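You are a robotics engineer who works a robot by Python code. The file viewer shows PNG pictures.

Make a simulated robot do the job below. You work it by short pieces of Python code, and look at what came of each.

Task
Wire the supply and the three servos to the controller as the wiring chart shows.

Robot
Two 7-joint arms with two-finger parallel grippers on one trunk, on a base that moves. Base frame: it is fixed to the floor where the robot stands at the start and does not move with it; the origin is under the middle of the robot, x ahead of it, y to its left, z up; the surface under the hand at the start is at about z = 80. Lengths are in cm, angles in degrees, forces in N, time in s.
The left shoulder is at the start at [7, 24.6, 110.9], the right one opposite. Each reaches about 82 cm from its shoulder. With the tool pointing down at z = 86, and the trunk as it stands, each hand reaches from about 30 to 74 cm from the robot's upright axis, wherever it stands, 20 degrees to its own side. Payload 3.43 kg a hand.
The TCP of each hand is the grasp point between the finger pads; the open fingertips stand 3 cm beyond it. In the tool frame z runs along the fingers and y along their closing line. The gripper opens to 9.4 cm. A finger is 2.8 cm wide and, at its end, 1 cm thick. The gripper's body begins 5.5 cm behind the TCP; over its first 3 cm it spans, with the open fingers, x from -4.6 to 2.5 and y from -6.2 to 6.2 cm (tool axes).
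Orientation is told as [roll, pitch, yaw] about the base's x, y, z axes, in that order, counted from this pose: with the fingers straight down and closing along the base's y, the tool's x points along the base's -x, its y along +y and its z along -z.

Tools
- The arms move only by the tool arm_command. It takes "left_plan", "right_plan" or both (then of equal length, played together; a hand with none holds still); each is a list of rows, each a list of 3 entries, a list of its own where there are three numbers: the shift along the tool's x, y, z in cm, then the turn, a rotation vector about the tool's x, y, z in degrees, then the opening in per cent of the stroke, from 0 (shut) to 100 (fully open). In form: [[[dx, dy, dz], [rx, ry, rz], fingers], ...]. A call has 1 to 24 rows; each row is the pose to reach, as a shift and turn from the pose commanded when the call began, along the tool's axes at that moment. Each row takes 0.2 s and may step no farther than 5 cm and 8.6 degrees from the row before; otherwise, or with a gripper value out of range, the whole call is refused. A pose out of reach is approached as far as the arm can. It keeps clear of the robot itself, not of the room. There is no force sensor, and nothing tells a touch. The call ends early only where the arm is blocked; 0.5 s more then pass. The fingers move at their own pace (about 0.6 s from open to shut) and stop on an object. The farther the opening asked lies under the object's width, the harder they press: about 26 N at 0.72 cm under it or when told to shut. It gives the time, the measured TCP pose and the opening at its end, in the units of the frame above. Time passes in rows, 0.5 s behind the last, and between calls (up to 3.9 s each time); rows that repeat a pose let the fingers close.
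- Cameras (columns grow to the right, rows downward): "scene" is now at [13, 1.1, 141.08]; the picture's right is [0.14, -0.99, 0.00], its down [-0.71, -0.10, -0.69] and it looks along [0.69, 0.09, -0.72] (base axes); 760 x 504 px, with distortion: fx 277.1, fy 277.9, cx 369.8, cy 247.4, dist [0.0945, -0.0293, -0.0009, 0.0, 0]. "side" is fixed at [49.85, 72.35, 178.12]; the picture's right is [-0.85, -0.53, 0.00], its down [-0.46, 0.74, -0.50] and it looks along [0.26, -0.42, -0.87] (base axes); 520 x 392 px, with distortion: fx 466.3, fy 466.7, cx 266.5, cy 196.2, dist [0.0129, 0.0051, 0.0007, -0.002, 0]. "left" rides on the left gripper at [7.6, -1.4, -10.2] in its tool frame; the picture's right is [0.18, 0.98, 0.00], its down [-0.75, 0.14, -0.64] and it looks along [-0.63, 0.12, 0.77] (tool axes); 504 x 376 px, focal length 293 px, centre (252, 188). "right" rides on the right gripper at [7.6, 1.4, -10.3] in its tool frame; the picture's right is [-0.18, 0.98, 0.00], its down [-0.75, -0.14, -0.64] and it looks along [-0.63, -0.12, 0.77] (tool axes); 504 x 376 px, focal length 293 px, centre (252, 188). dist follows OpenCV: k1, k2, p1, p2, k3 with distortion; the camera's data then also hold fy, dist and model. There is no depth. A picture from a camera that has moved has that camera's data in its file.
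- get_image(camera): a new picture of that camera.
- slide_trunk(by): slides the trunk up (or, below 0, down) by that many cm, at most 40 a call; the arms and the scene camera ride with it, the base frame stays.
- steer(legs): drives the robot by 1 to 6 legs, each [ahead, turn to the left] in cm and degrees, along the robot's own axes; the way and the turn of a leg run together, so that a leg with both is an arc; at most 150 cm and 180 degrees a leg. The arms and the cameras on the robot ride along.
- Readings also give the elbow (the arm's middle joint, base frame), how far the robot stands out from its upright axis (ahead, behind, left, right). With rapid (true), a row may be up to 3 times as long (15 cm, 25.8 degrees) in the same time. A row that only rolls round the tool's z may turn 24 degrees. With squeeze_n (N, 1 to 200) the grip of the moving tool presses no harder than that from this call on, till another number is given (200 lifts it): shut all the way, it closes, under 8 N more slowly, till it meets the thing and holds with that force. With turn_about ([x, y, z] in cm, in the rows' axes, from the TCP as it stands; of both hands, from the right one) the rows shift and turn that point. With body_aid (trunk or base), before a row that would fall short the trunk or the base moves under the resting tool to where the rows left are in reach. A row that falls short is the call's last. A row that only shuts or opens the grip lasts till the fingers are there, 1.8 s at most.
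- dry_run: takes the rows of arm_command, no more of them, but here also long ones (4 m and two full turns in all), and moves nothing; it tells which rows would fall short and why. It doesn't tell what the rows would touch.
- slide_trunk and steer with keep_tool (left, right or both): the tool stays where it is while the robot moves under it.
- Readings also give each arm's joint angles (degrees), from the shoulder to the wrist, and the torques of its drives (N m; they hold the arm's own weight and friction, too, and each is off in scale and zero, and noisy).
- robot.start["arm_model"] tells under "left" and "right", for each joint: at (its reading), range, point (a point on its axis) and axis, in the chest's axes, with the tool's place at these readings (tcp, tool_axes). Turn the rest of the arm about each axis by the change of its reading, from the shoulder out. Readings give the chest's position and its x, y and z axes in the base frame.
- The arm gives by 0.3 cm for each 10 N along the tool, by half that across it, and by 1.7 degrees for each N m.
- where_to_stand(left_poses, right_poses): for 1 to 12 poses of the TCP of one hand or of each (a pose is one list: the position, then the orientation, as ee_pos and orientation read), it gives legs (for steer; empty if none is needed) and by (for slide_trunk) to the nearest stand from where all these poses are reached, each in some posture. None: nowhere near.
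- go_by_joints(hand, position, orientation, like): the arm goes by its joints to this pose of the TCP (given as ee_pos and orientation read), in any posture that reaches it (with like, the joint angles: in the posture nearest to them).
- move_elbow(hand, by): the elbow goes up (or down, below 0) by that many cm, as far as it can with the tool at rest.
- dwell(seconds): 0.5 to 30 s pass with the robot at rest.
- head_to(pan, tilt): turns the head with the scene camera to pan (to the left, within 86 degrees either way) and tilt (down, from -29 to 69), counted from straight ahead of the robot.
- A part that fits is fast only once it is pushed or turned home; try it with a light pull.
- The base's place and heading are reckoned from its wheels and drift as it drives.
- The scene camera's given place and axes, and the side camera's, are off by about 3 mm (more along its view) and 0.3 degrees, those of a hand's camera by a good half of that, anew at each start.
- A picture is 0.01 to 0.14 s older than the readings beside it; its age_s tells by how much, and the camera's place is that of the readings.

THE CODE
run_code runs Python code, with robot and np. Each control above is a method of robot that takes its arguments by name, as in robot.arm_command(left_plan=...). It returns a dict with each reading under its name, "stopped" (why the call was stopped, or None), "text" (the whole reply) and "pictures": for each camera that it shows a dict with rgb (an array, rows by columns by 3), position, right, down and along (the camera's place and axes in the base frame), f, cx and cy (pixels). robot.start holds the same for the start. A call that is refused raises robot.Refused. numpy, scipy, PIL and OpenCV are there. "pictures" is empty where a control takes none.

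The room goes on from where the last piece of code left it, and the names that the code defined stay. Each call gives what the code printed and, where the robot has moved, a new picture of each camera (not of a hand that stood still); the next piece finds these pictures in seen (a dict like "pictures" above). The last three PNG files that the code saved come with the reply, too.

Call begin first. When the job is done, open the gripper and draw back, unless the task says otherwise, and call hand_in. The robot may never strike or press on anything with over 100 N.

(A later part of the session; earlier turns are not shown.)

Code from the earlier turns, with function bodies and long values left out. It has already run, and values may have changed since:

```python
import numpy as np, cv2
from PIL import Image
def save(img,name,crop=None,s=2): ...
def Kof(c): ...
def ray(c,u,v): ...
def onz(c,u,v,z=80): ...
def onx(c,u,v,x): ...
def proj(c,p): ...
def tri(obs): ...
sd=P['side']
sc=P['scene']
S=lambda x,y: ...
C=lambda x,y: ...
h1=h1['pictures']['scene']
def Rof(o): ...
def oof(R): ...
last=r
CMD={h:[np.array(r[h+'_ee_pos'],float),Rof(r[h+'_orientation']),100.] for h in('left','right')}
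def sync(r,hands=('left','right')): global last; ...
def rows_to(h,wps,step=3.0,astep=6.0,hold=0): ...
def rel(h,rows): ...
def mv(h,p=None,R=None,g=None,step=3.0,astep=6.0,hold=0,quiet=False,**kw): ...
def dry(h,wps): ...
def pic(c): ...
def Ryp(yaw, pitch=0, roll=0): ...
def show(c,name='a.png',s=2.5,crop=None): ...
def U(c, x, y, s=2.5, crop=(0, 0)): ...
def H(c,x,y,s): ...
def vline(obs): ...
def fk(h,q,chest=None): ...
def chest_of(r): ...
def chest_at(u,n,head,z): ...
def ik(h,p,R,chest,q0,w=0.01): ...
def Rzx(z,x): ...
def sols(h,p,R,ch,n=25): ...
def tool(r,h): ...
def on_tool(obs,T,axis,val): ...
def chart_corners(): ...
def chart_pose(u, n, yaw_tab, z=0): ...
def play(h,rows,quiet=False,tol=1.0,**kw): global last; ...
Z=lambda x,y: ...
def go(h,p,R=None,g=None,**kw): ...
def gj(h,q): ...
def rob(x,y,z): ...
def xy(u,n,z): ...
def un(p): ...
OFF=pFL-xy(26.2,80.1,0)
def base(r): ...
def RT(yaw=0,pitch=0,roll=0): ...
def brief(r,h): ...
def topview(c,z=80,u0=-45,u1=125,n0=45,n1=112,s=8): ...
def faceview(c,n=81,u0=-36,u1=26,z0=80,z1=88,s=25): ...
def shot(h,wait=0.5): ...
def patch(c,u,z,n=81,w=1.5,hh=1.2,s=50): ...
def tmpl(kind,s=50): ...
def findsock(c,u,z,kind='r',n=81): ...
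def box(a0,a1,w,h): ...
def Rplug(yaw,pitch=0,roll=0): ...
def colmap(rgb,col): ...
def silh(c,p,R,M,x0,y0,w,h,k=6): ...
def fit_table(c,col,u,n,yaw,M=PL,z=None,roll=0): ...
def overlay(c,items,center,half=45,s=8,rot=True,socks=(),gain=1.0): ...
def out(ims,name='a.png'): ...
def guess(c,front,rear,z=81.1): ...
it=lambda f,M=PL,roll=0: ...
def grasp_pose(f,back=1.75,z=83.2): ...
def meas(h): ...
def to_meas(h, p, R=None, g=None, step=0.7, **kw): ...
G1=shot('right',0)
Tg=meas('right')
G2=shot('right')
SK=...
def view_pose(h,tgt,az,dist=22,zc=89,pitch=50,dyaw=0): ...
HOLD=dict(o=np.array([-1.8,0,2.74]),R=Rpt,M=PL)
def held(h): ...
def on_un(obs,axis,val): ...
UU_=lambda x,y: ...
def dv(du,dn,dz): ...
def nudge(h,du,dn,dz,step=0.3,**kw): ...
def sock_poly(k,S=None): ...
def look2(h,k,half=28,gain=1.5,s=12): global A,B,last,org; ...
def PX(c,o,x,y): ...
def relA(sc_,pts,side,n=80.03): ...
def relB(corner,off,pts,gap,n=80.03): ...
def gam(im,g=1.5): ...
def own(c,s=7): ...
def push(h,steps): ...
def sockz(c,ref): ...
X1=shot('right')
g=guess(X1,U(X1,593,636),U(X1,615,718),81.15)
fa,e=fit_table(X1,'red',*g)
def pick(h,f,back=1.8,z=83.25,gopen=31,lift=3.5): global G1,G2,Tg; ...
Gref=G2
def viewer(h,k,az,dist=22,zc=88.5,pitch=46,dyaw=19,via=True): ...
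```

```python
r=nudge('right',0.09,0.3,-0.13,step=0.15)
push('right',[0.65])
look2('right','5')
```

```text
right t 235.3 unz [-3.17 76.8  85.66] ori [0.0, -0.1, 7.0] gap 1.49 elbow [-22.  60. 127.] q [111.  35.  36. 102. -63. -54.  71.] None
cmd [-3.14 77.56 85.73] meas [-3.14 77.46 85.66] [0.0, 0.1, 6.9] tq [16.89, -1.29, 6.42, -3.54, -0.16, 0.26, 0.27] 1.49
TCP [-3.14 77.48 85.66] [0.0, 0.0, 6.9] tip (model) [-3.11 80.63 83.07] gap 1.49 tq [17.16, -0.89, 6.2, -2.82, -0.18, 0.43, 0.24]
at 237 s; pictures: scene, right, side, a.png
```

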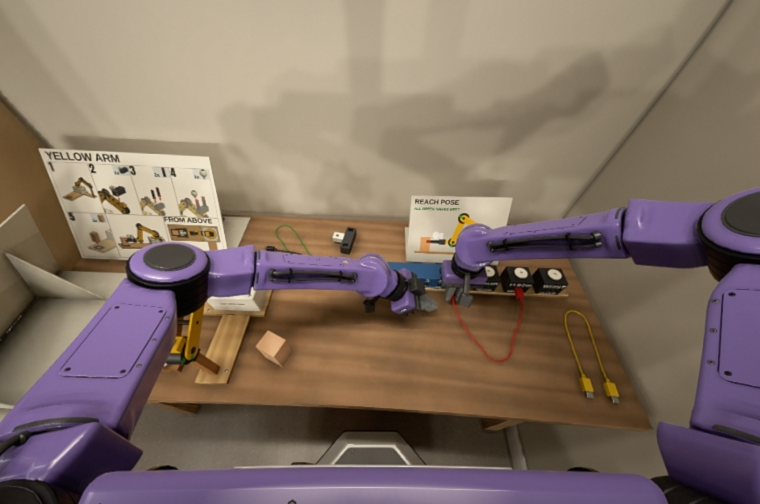

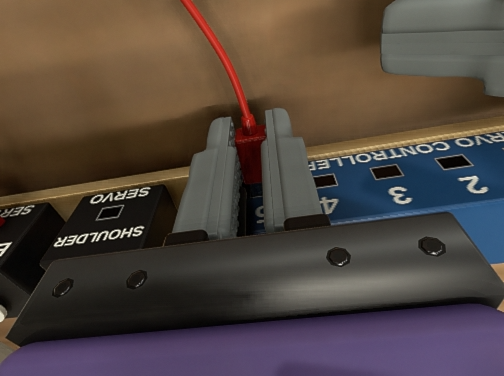

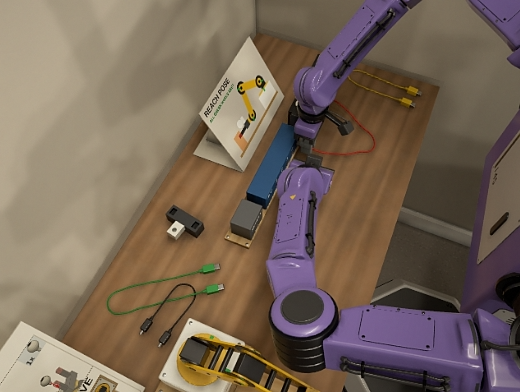

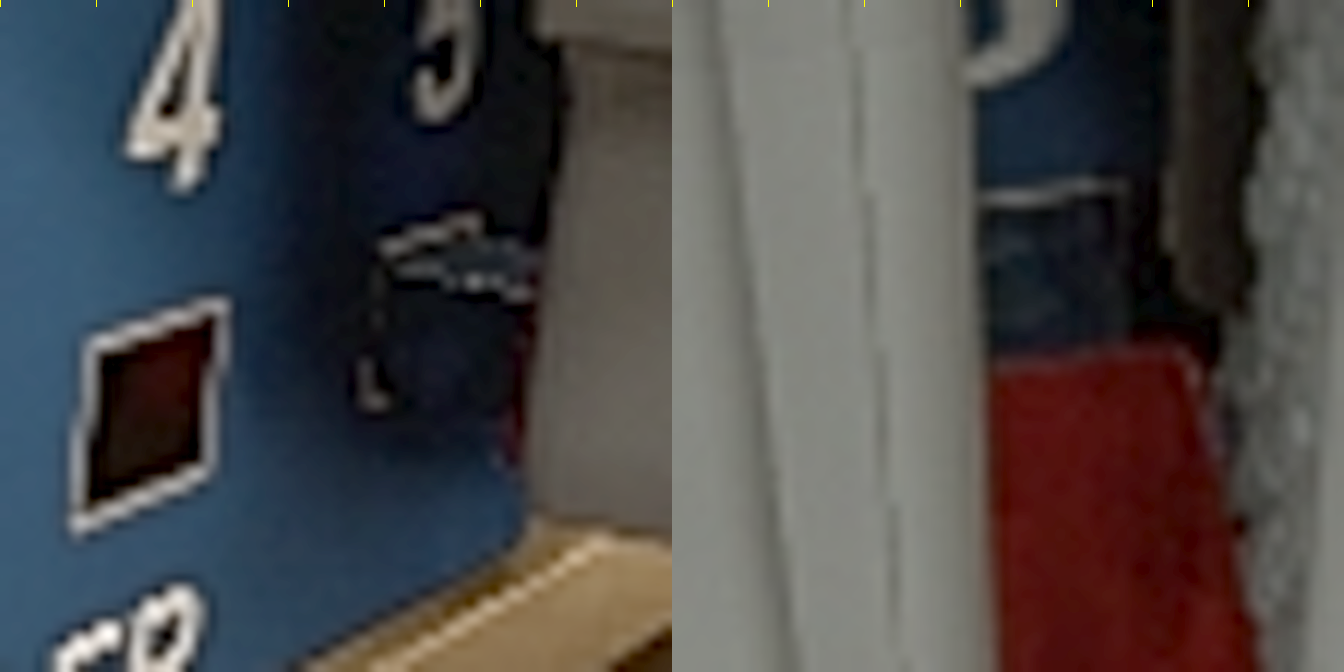

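```python
def seat(h,maxd=2.1,lagmax=0.6):
    lag0=un(CMD[h][0])[1]-un(meas(h)[0])[1];tot=0;prev=un(meas(h)[0])[1]
    while tot<maxd:
        push(h,[0.3]);tot+=0.3
        m=un(meas(h)[0])[1];lag=un(CMD[h][0])[1]-m
        if lag>lagmax and m-prev<0.1: break
        prev=m
seat('right')
look2('right','5')
```

```text
cmd [-3.14 77.86 85.73] meas [-3.19 77.72 85.66] [0.0, -0.1, 6.9] tq [16.87, -0.61, 4.96, -2.9, -0.36, 0.57, 0.28] 1.49
cmd [-3.14 78.16 85.73] meas [-3.18 77.81 85.71] [0.0, 0.0, 6.9] tq [16.71, -0.77, 6.09, -4.37, -0.58, 0.47, 0.23] 1.49
cmd [-3.14 78.46 85.73] meas [-3.24 78.02 85.62] [-0.1, 0.3, 7.0] tq [18.71, -0.38, 7.28, -5.89, -0.99, 0.87, 0.32] 1.49
cmd [-3.14 78.76 85.73] meas [-3.18 78.48 85.68] [-0.2, 0.4, 7.2] tq [18.74, -1.27, 7.16, -5.2, -1.06, 0.87, 0.21] 1.49
cmd [-3.14 79.06 85.73] meas [-3.12 78.52 85.74] [-0.2, 0.5, 7.2] tq [19.47, -0.22, 7.36, -8.05, -1.42, 1.12, 0.23] 1.49
cmd [-3.14 79.36 85.73] meas [-3.11 78.54 85.75] [-0.1, 0.8, 7.1] tq [21.11, -0.59, 8.43, -7.92, -1.9, 1.61, 0.17] 1.49
TCP [-3.11 78.54 85.75] [-0.1, 0.8, 6.9] tip (model) [-3.09 81.65 83.12] gap 1.49 tq [21.46, -0.64, 7.92, -8.41, -1.81, 1.68, 0.14]
at 243 s; pictures: scene, right, side, a.png
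```

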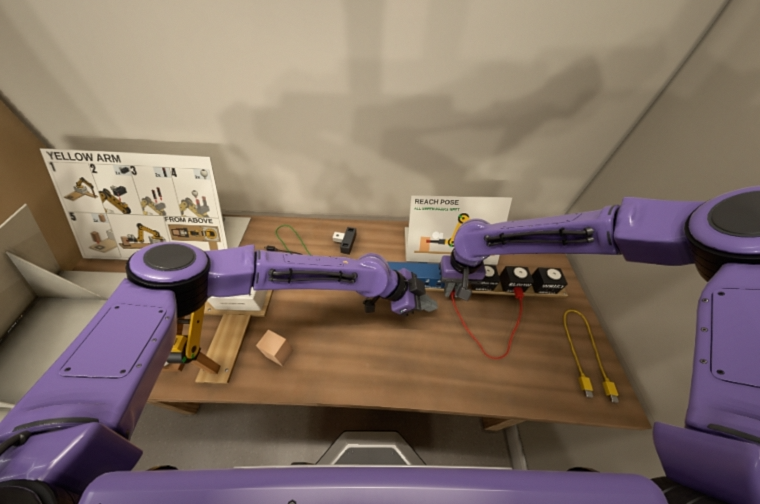

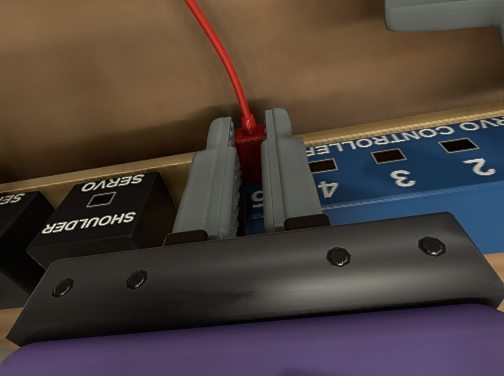

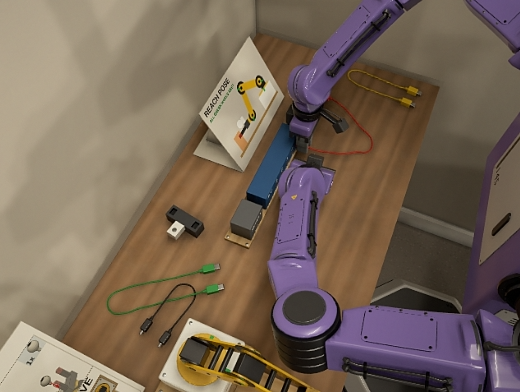

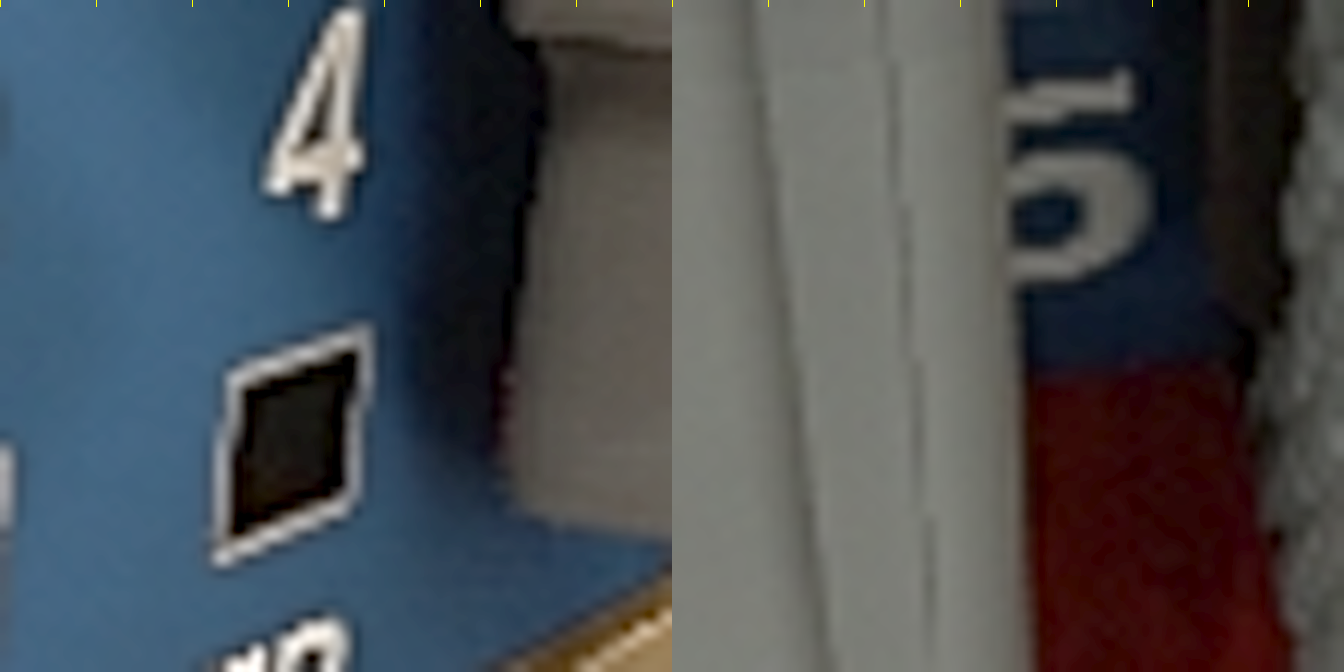

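```python
def finish(h,k,gopen=26):
    lag=un(CMD[h][0])[1]-un(meas(h)[0])[1]
    push(h,[-(lag+0.32)]);push(h,[0.9,-0.65])
    mv(h,None,None,gopen,hold=3,quiet=True)
    nudge(h,0,-0.25,0,quiet=True);nudge(h,0,-0.8,6,step=1.0)
    o='left' if h=='right' else 'right'
    A=shot(o);B=shot(h,0);c=xy(SK[k][0],79,83.4)
    out([overlay(A,[],c,40,8,gain=1.4),overlay(B,[],c,40,8,gain=1.4)])
finish('right','5')
q=vline([(sd,256,15),(sc,486,146)]);t0=np.radians(8.7)
print('room corner (start frame) u,n',-np.sin(t0)*q[0]+np.cos(t0)*q[1],np.cos(t0)*q[0]+np.sin(t0)*q[1])
q=vline([(sd,256,15),H(h1,340,80,1.5)])
print('room corner (start frame) u,n',-np.sin(t0)*q[0]+np.cos(t0)*q[1],np.cos(t0)*q[0]+np.sin(t0)*q[1])
```

```text
cmd [-3.14 78.22 85.73] meas [-3.12 78.49 85.71] [0.0, 0.0, 7.0] tq [16.25, -0.31, 5.2, -0.82, 0.34, -0.11, 0.22] 1.49
cmd [-3.14 79.12 85.73] meas [-3.11 78.52 85.73] [-0.2, 0.4, 7.1] tq [19.41, -1.15, 6.37, -7.17, -1.31, 1.03, 0.23] 1.49
cmd [-3.14 78.47 85.73] meas [-3.11 78.5  85.71] [-0.1, 0.0, 7.0] tq [16.5, -0.47, 6.29, -2.07, 0.21, 0.65, 0.23] 1.49
right t 250.8 unz [-3.08 77.27 91.73] ori [-0.1, -0.1, 7.0] gap 2.46 elbow [-23.  59. 130.] q [119.  38.  37. 105. -56. -62.  71.] None
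room corner (start frame) u,n -44.26312532014591 109.5242319130397
room corner (start frame) u,n -44.36962469269873 109.57274299893788
at 251 s; pictures: scene, right, side, a.png
```

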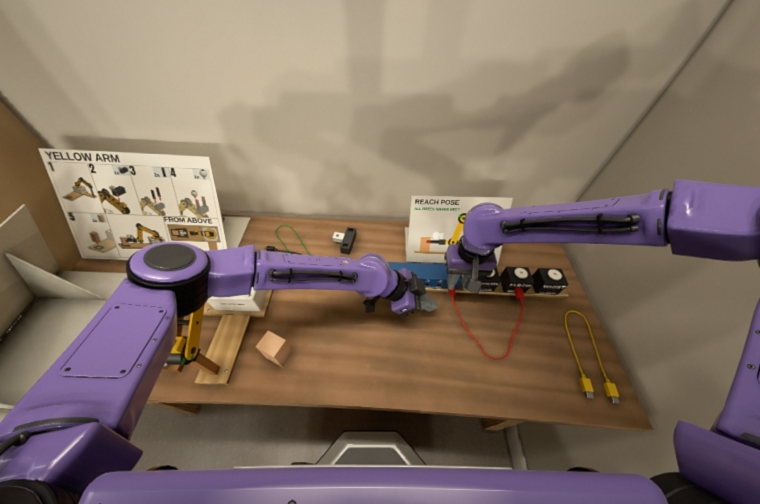

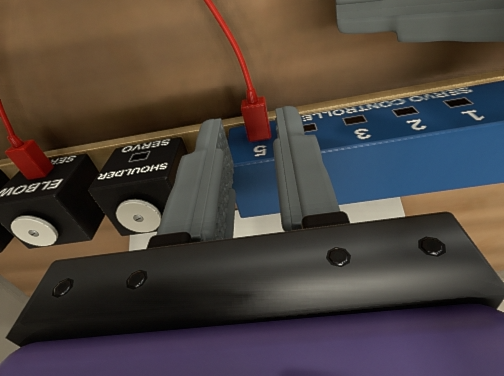

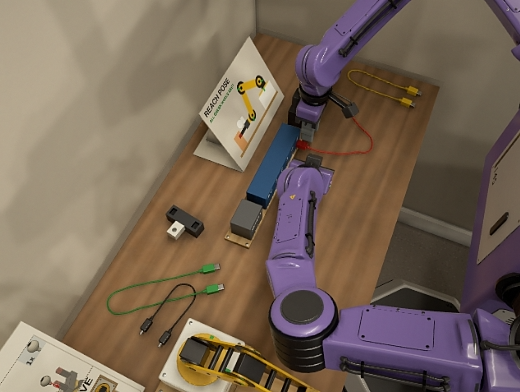

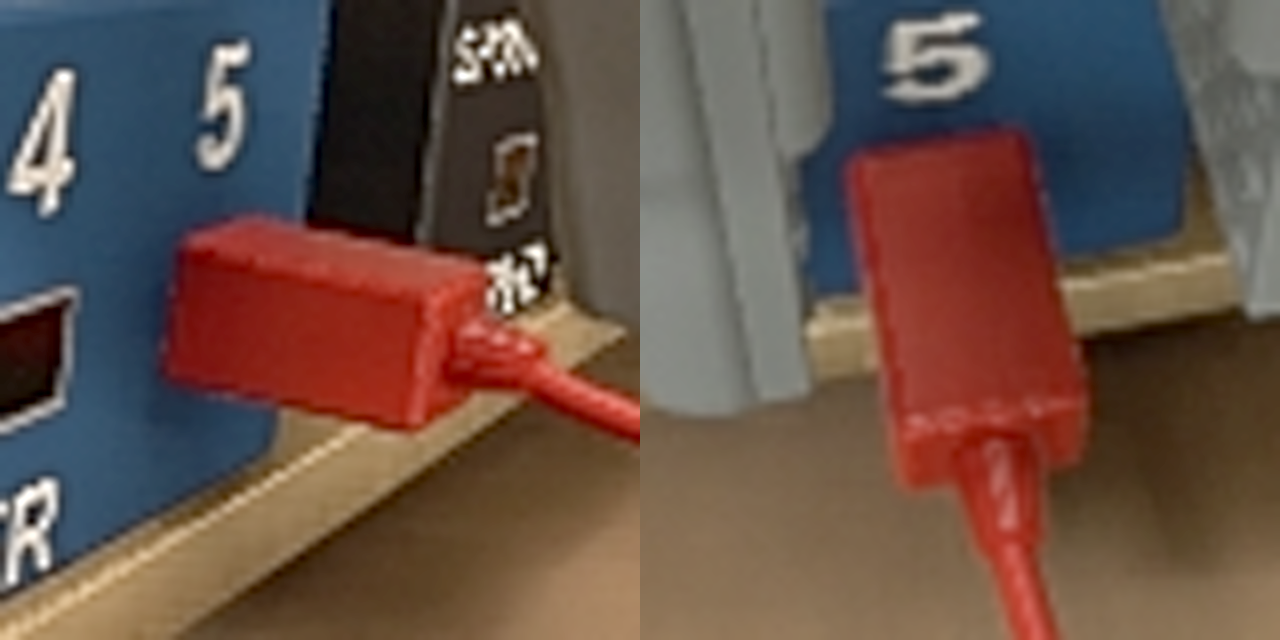

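```python
r=go('left',un(CMD['left'][0])*0+CMD['left'][0]+dv(4,-2,9))
r=go('left',xy(30,75,110),RT(-20,10))
sN=seen['scene'];print(guess(sN,(sN,589,392),(sN,585,378),80.6),guess(sN,(sN,614,396),(sN,609,382),80.6))
ch=chest_of(last)
for (u,n,z,yaw) in [(-30,60,92,177),(-30,60,83.2,177),(-28.6,77,86,0)]:
    print(u,n,z)
    S_=[s for s in sols('right',xy(u,n,z),RT(yaw,0),ch,40) if s[1][5]<0]
    S_.sort(key=lambda s:-un(s[2])[0])
    for m,q,e in S_[::2][:7]: print('  ',round(m),q.round(0),un(e).round(0))
```

```text
left t 252.7 unz [ 8.78 70.91 96.06] ori [-0.1, -46.4, -79.3] gap 0.0 elbow [ 53.  60. 120.] q [ 92.  26.  70. 106. -71. -30. -12.] None
left t 255.8 unz [ 29.93  74.88 110.1 ] ori [-0.4, -10.2, -12.5] gap 0.0 elbow [ 56.  52. 138.] q [137.  34.  51. 112. -42. -74.  59.] None
(np.float64(-30.07548284501249), np.float64(57.14305263442874), np.float64(171.90379094441343)) (np.float64(-34.911931722947934), np.float64(56.731906276459426), np.float64(173.56765671562246))
-30 60 92
   0 [ 92. -23. -71. 126. 125. -88. 107.] [  2.  63. 121.]
   18 [130.   1. -46. 126.  81. -41.  97.] [-10.  60. 138.]
   18 [143.  15. -41. 126.  46. -25. 113.] [-17.  55. 141.]
   18 [146.  18. -40. 126.  35. -22. 121.] [-18.  54. 142.]
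   16 [154.  28. -39. 126.  -7. -20. 156.] [-23.  49. 142.]
   3 [158.  32. -39. 126. -22. -22. 169.] [-24.  48. 142.]
   0 [ 165.   39.  -39.  126.  -42.  -28. -172.] [-27.  45. 141.]
-30 60 83.2
   0 [  25.  -22. -112.  118. -164. -133.  159.] [ 1. 49. 96.]
   8 [ 91. -15. -56. 118. 126. -71.  98.] [ -2.  64. 119.]
   21 [107.  -2. -44. 118. 109. -50.  87.] [ -8.  65. 127.]
   26 [121.  16. -35. 118.  85. -26.  82.] [-17.  61. 133.]
   26 [131.  30. -31. 118.  44. -11. 105.] [-23.  57. 135.]
   26 [133.  33. -31. 118.  25.  -9. 122.] [-24.  56. 135.]
   7 [ 142.   45.  -30.  118.  -55.  -14. -165.] [-29.  51. 135.]
-28.6 77 86
   14 [102.  -9. -49.  90.  91. -61. -53.] [ -5.  65. 125.]
   17 [105.  -6. -46.  90.  86. -58. -52.] [ -6.  65. 126.]
   47 [123.  25. -16.  90.   9. -35. -18.] [-20.  60. 133.]
   45 [125.  32. -10.  90.  -8. -36.  -6.] [-23.  58. 132.]
   44 [126.  43.  -1.  90. -32. -42.  12.] [-27.  56. 131.]
   46 [124.  57.  12.  90. -50. -53.  26.] [-31.  52. 128.]
at 256 s; pictures: scene, left, side
```

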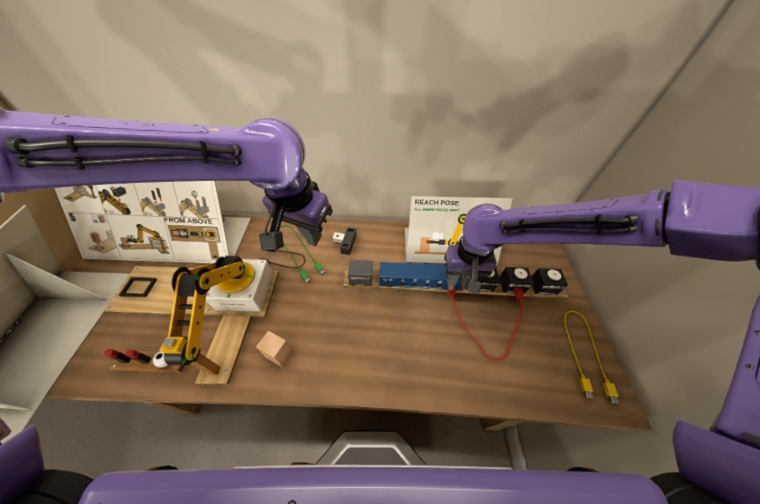

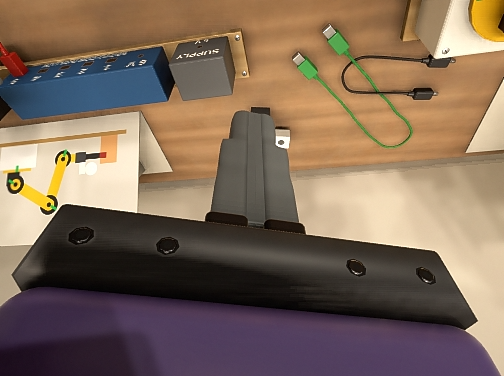

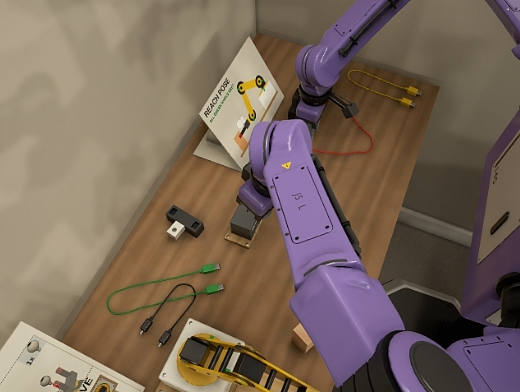

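```python
r=go('right',xy(-3,75,108),RT(0,0))
r=go('left',xy(30,78,118),RT(-10,0))
r=robot.steer(legs=[[-20,0],[0,27.5],[20,0],[0,-30]]);sync(r);print(base(r),r['stopped'],r['stands out'])
r=go('right',xy(0,73,96),RT(0,10))
V=shot('right');show(V)
for k in('2','3','4','SH'):
    print(k,findsock(V,SK[k][0],83.6,'r',80.0)[1:])
```

```text
right t 257.6 unz [ -3.15  75.02 107.97] ori [0.1, 0.1, 7.6] gap 2.46 elbow [-26.  52. 137.] q [142.  44.  40. 112. -35. -84.  73.] None
left t 258.6 unz [ 30.07  78.09 118.03] ori [-0.4, -0.2, -2.9] gap 0.0 elbow [ 52.  53. 141.] q [140.  24.  51.  90. -16. -96.  63.] None
[25.69 26.05  0.4 ] None [56.1, 27.2, 42.0, 51.0]
right t 266.0 unz [-0.03 72.98 96.03] ori [0.3, -9.7, 7.2] gap 2.46 elbow [-21.  49. 132.] q [132.  50.  31. 118. -70. -61.  72.] None
2 (0.8328241109848022, (np.float64(6.56), np.float64(83.92)))
3 (0.2843968868255615, (np.float64(4.02), np.float64(83.89999999999999)))
4 (0.8214205503463745, (np.float64(0.08999999999999986), np.float64(83.89999999999999)))
SH (0.6932440400123596, (np.float64(-12.13), np.float64(83.88)))
at 266 s; pictures: scene, right, left, side, a.png
```

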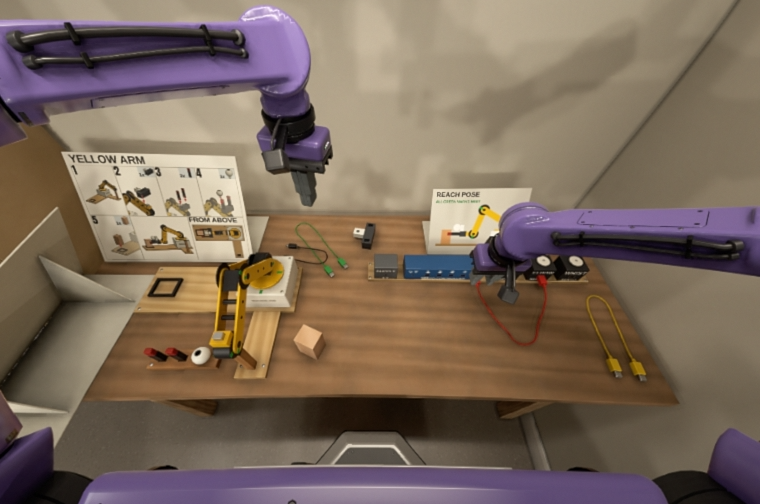

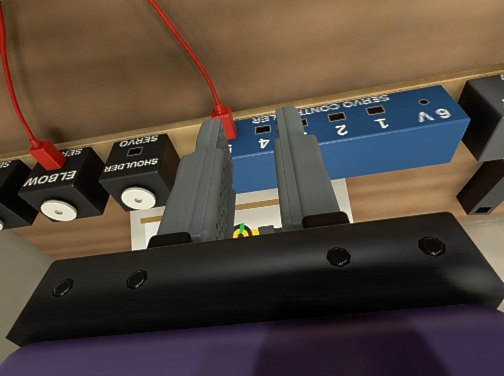

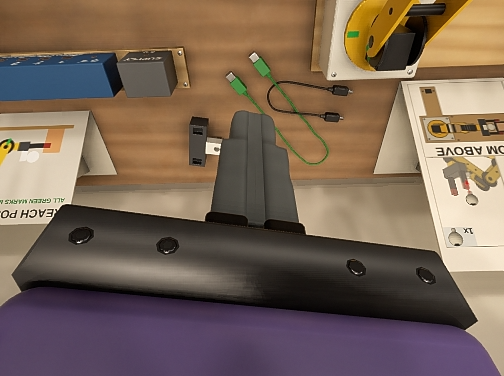

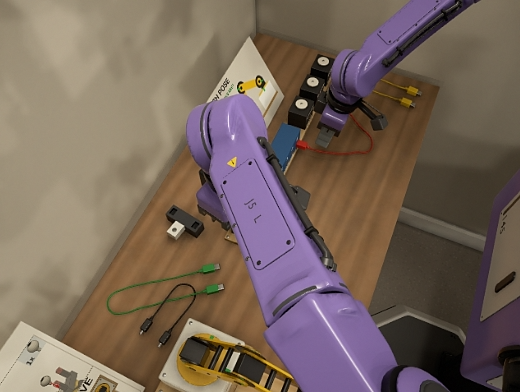

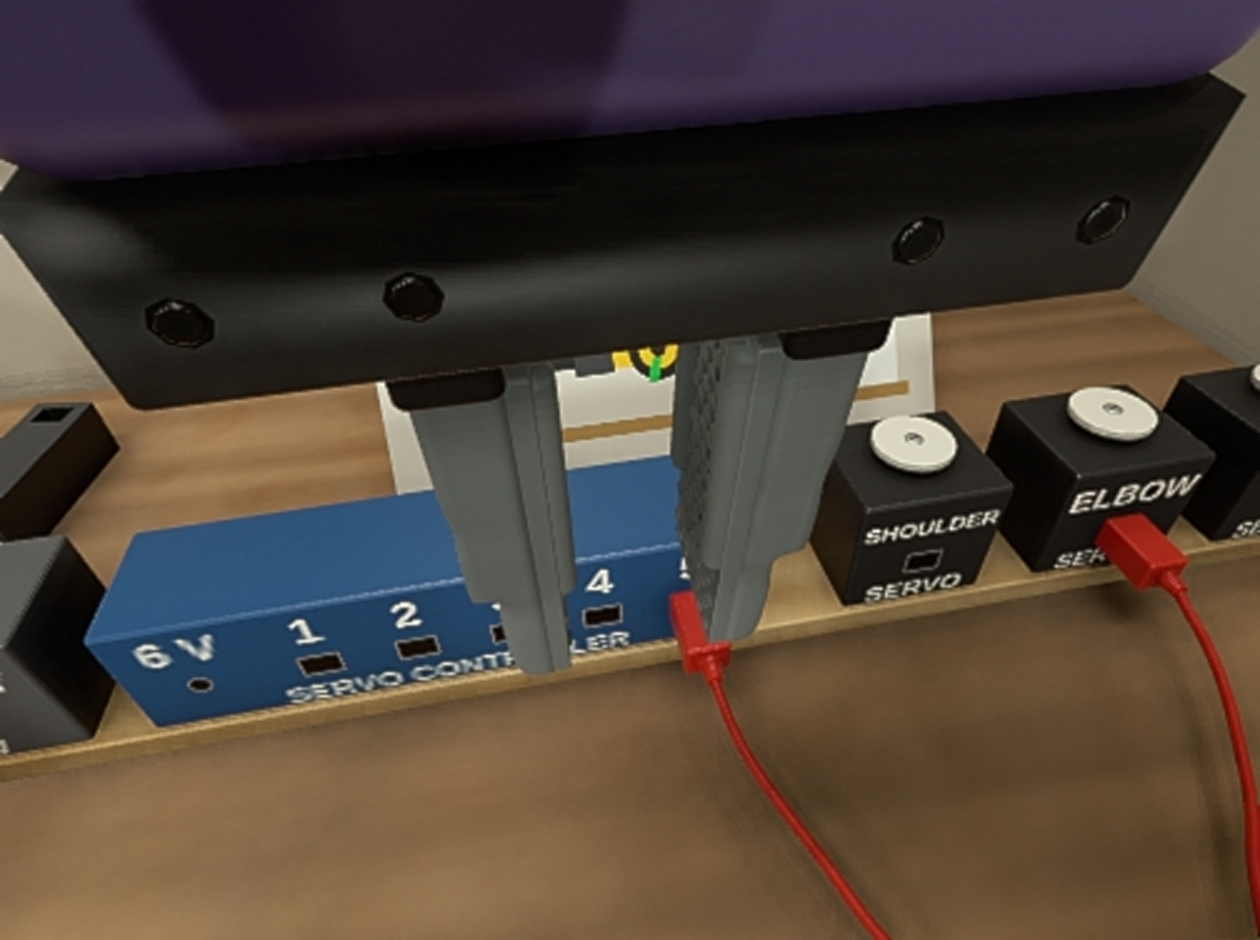

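```python
OFF=OFF+dv(-0.05,0.3,0)
r=go('right',xy(-8,68,96),RT(85,0),36,astep=8)
r=go('right',xy(-18,63,94),RT(172,0),36,astep=8)
r=go('right',xy(-29.5,60,90),RT(172,0),36);print(r['stands out'])
X1=shot('right');show(X1)
```

```text
right t 269.1 unz [-8.08 67.77 96.05] ori [0.1, -0.2, 92.5] gap 3.39 elbow [-26.  42. 126.] q [132.  72.  33. 119. -63. -83. -21.] None
right t 271.8 unz [-18.11  62.96  94.01] ori [0.1, -0.1, 179.4] gap 3.39 elbow [-27.  31. 116.] q [ 136.  103.   35.  120.  -70. -105. -117.] None
right t 273.5 unz [-29.44  60.17  89.98] ori [0.0, -0.1, 179.4] gap 3.39 elbow [-26.  27. 112.] q [ 135.  115.   39.  105.  -76. -105. -140.] None
[56.1, 27.2, 41.9, 61.2]
at 274 s; pictures: scene, right, side, a.png
```

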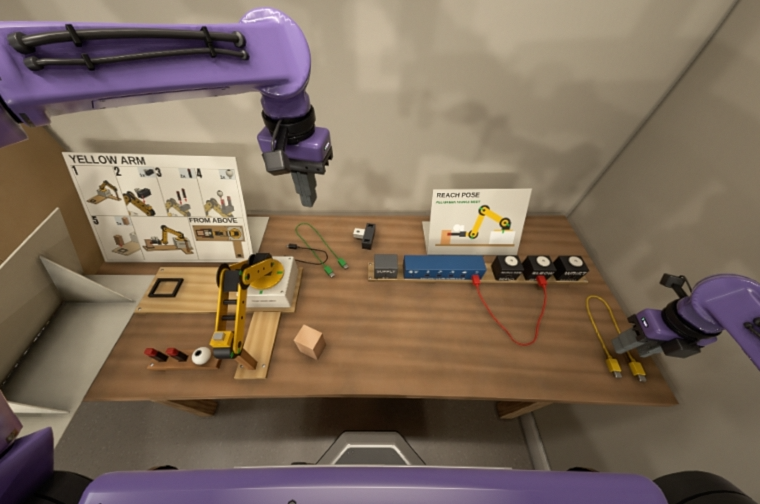

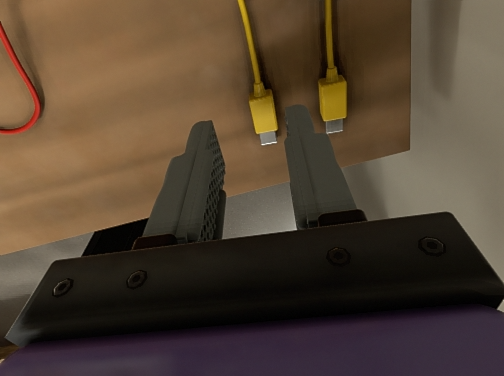

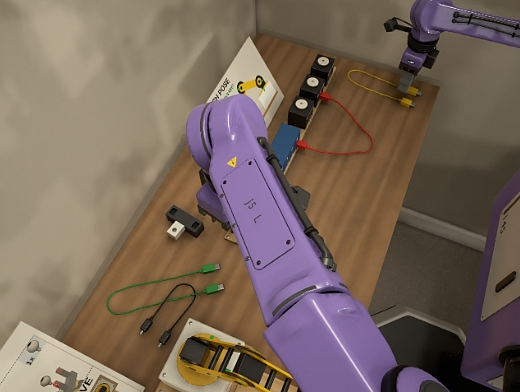

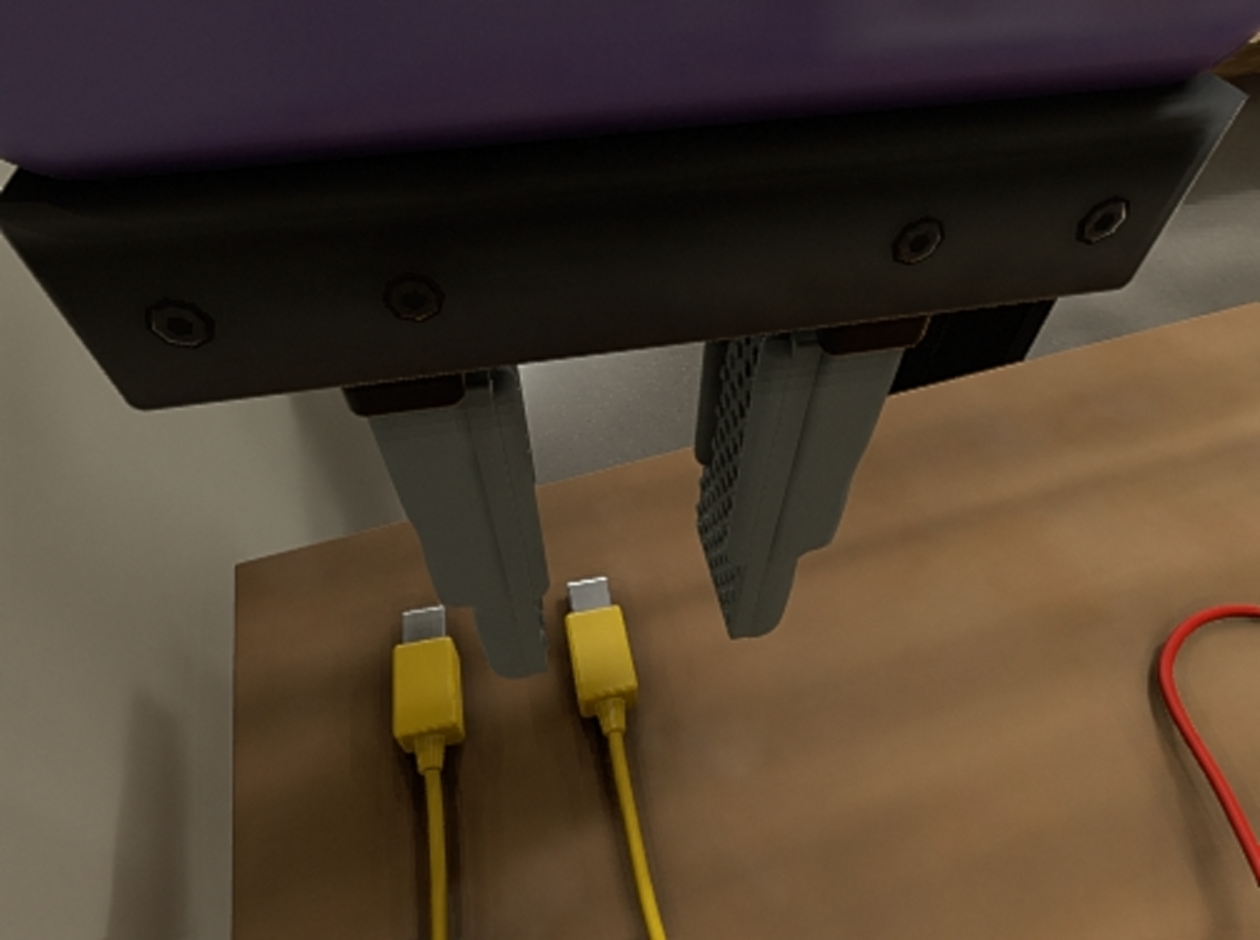

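```python
g=guess(X1,U(X1,593,610),U(X1,609,690),81.15);fa,e=fit_table(X1,'yellow',*g);print(g,fa,e)
g2=guess(X1,U(X1,425,643),U(X1,428,728),81.15);fb,e=fit_table(X1,'yellow',*g2);print(g2,fb,e)
out([overlay(X1,[it(fa),it(fb)],xy(*((fa+fb)/2)[:3]),65,7)],'b.png')
if np.hypot(fa[0]-g[0],fa[1]-g[1])<0.25 and abs(fa[3]-g[2])<6:
    pick('right',fa)
    out([own(Gref),own(G2)])
```

```text
(np.float64(-29.36824707235317), np.float64(57.17260547688187), np.float64(173.02048643164736)) [-29.6   57.27  80.58 177.21] 477.591750151753
(np.float64(-34.171298975565634), np.float64(56.65120416692348), np.float64(173.086698507964)) [-34.09  56.76  80.58 169.4 ] 690.9665428430992
at 274 s; pictures: b.png
```

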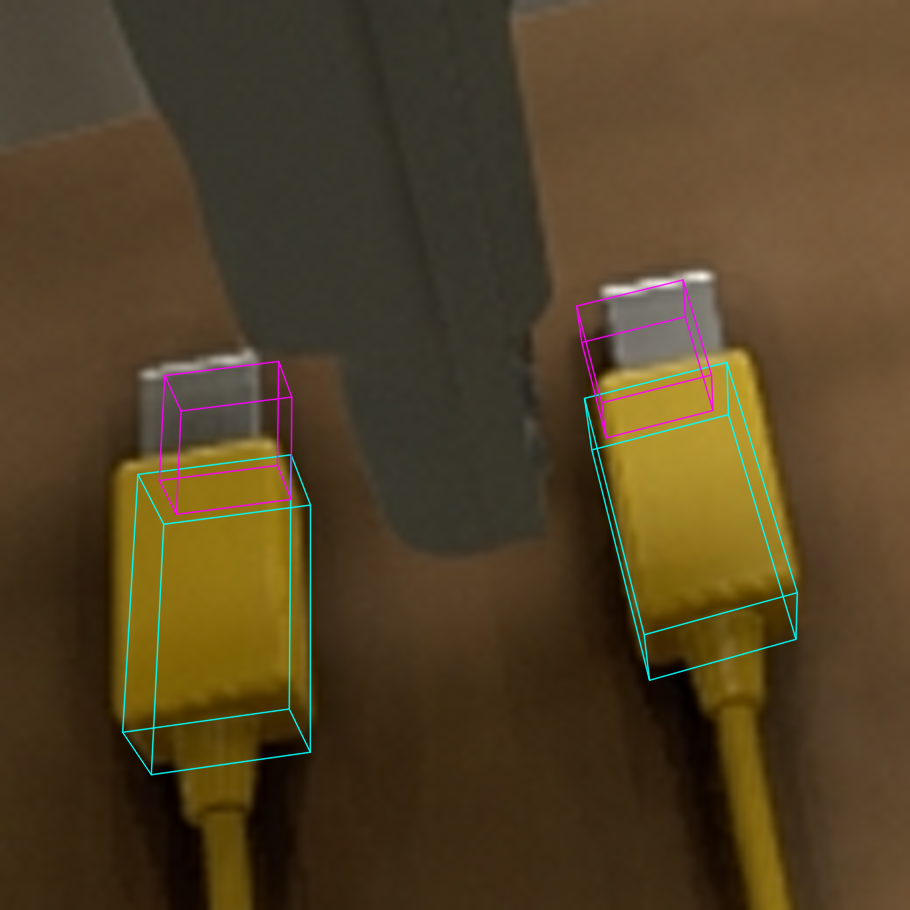

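```python
fa=np.array([g[0],g[1]-0.03,80.58,g[2]])
pick('right',fa)
out([own(Gref),own(G2)])
r=go('right',xy(-20,62,88),RT(110,0),step=1.5)
r=go('right',xy(-13,70,87.5),RT(35,0),step=1.5)
r=go('right',xy(-12.3,74.5,86.2),RT(0,0),step=1.5)
```

```text
right t 275.2 unz [-29.62  58.87  85.75] ori [-0.3, -0.1, -179.7] gap 2.89 elbow [-25.  26. 110.] q [ 137.  118.   33.  103.  -82. -100. -145.] None
right t 276.3 unz [-29.56  58.88  83.97] ori [0.5, 0.0, -179.3] gap 2.89 elbow [-25.  26. 110.] q [ 138.  118.   29.  102.  -85.  -96. -147.] None
right t 277.0 unz [-29.58  59.07  83.15] ori [0.3, -0.2, -179.3] gap 2.89 elbow [-25.  27. 110.] q [ 139.  118.   28.  101.  -86.  -94. -147.] None
right t 278.1 unz [-29.63  58.94  83.14] ori [0.3, -0.2, -179.3] gap 1.51 elbow [-25.  27. 110.] q [ 139.  117.   28.  101.  -86.  -94. -147.] None
right t 279.4 unz [-29.61  59.    86.65] ori [0.3, -0.1, -179.3] gap 1.51 elbow [-25.  26. 111.] q [ 136.  117.   36.  104.  -81. -100. -144.] None
plug in tool [-1.81 -0.06  2.57]
right t 282.5 unz [-20.14  61.94  88.  ] ori [0.2, -0.3, 117.3] gap 1.51 elbow [-28.  30. 115.] q [134. 105.  29. 115. -79. -94. -64.] None
right t 285.6 unz [-13.06  69.99  87.48] ori [-0.2, -0.1, 42.3] gap 1.51 elbow [-25.  45. 127.] q [125.  64.  23. 106. -67. -62.  13.] None
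right t 287.2 unz [-12.18  74.32  86.21] ori [0.0, 0.2, 7.6] gap 1.51 elbow [-21.  51. 127.] q [118.  51.  24.  95. -56. -55.  40.] None
at 287 s; pictures: scene, right, side, a.png
```

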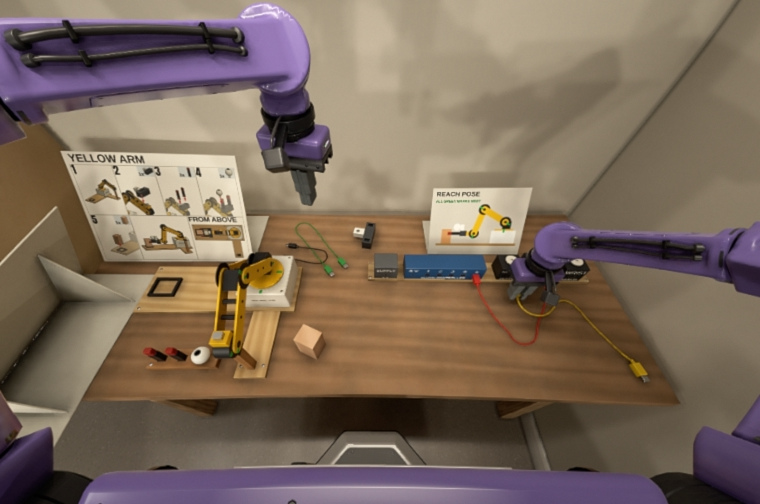

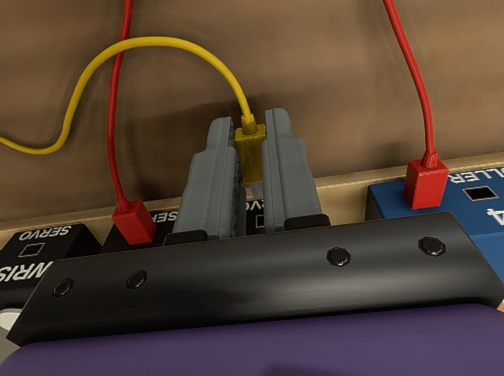

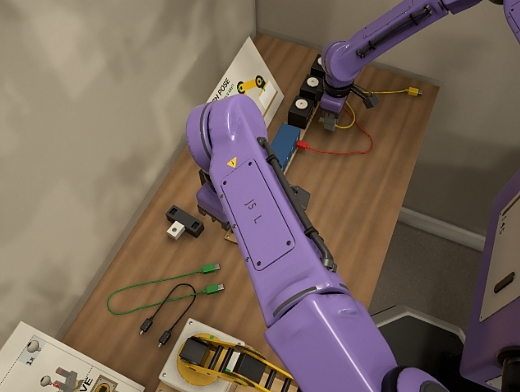

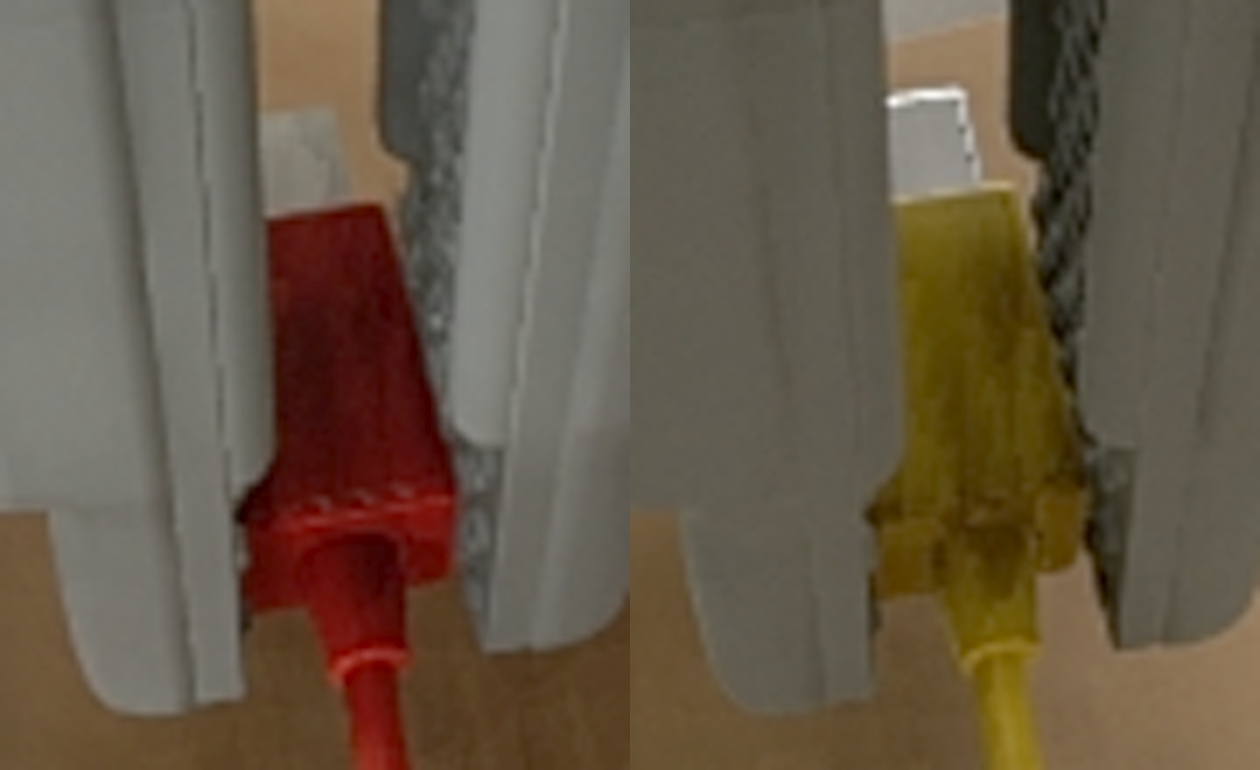

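```python
r=go('left',xy(20,72,104),RT(-45,25))
viewer('left','SH',-66,zc=89)
r=to_meas('right',xy(-12.2,76.5,85.75),RT(0,0),step=0.3)
look2('right','SH')
```

```text
left t 289.4 unz [ 20.09  71.92 103.77] ori [0.1, -25.2, -37.5] gap 0.0 elbow [ 54.  57. 137.] q [126.  12.  56. 108. -67. -46.  56.] None
left t 291.6 unz [-0.52 70.62 94.29] ori [-0.3, -46.1, -77.6] gap 0.0 elbow [ 44.  61. 118.] q [ 86.  -7.  72.  72. -71. -31.  -5.] None
left t 293.2 unz [-4.62 72.47 87.35] ori [-0.3, -46.1, -77.6] gap 0.0 elbow [ 37.  56. 111.] q [ 70. -21.  76.  43. -64. -35. -26.] None
right t 295.3 unz [-12.4   76.61  85.54] ori [0.1, -0.3, 7.3] gap 1.5 elbow [-20.  52. 126.] q [114.  48.  26.  89. -53. -55.  38.] None
TCP [-12.41  76.66  85.51] [0.1, -0.3, 7.3] tip (model) [-12.35  79.68  82.96] gap 1.5 tq [16.4, -2.56, 5.03, -3.24, 0.04, 0.05, 0.27]
at 296 s; pictures: scene, right, left, side, a.png
```

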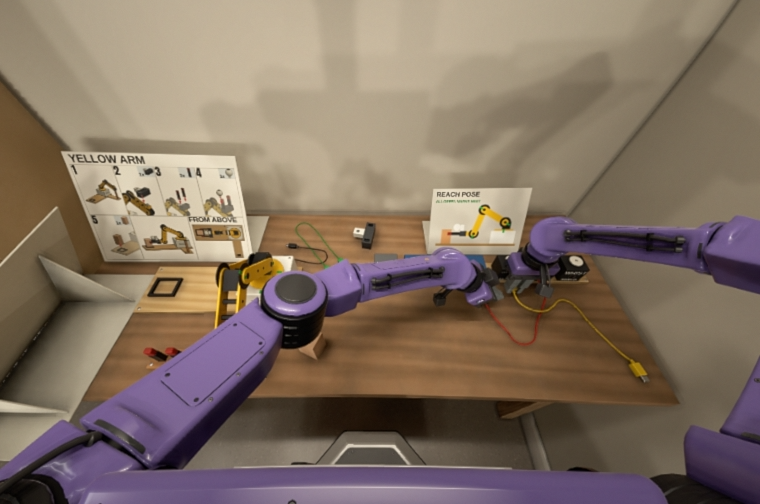

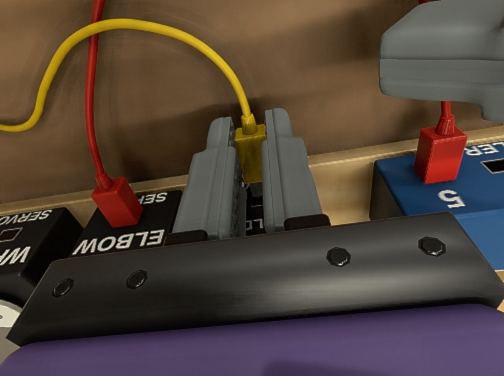

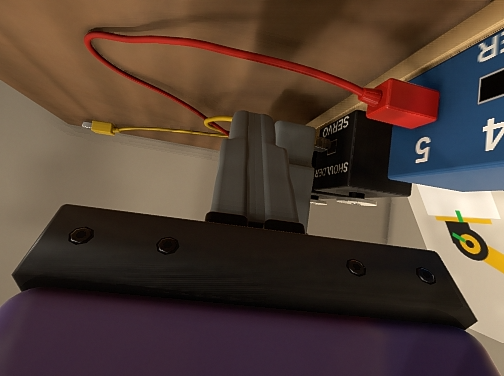

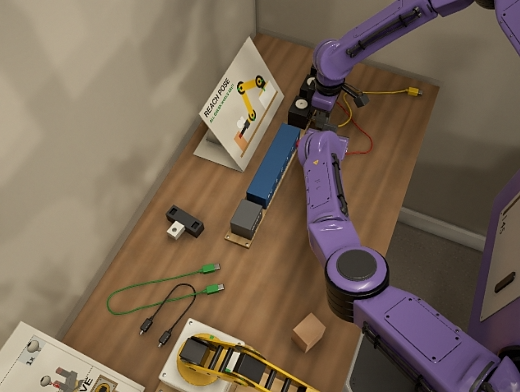

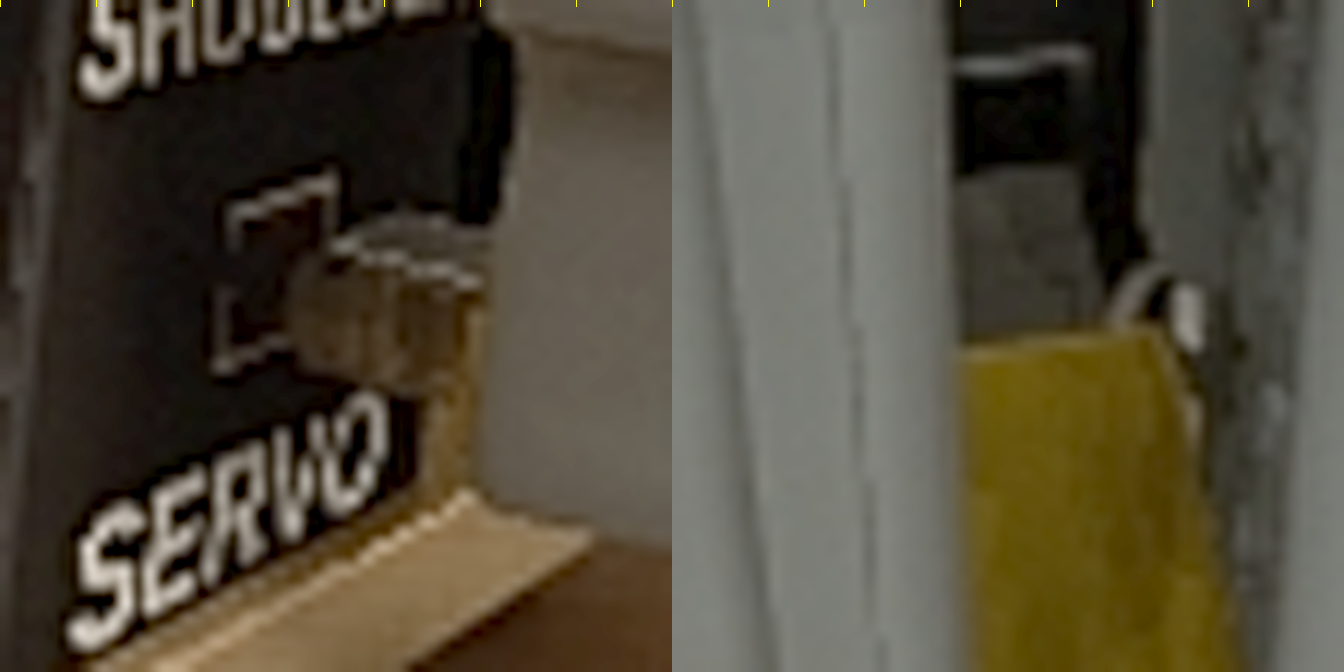

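```python
relA((276,273),[(297,258),(292,360),(470,283),(455,400)],0.59)
relB((1086,51),(-0.68,0.49),[((1083,161),0),((1160,324),1.2)],0.45)
```

```text
A (297, 258) [ 0.59 -0.41  0.28]
A (292, 360) [ 0.59 -0.46 -0.35]
A (470, 283) [ 0.59 -1.56  0.33]
A (455, 400) [ 0.59 -1.55 -0.4 ]
socket by B [-12.24  80.03  83.53]
B (1083, 161) [-0.58 -0.45  0.24]
B (1160, 324) [-0.69 -1.65  0.47]
at 296 s; pictures: none, as the robot has not moved
```

```python
push('right',[0.8])
look2('right','SH');im0=np.array(Image.open('a.png'))
lag=un(CMD['right'][0])[1]-un(meas('right')[0])[1];print(lag)
```

```text
cmd [-12.28  77.5   85.73] meas [-12.36  77.34  85.78] [-0.2, -0.1, 7.2] tq [15.96, -3.95, 6.08, -4.2, -0.05, 0.3, 0.23] 1.5
TCP [-12.36  77.37  85.78] [-0.2, -0.2, 7.2] tip (model) [-12.32  80.39  83.22] gap 1.5 tq [17.45, -3.3, 6.26, -3.37, -0.06, 0.33, 0.24]
0.12356645840488056
at 298 s; pictures: scene, right, side, a.png
```

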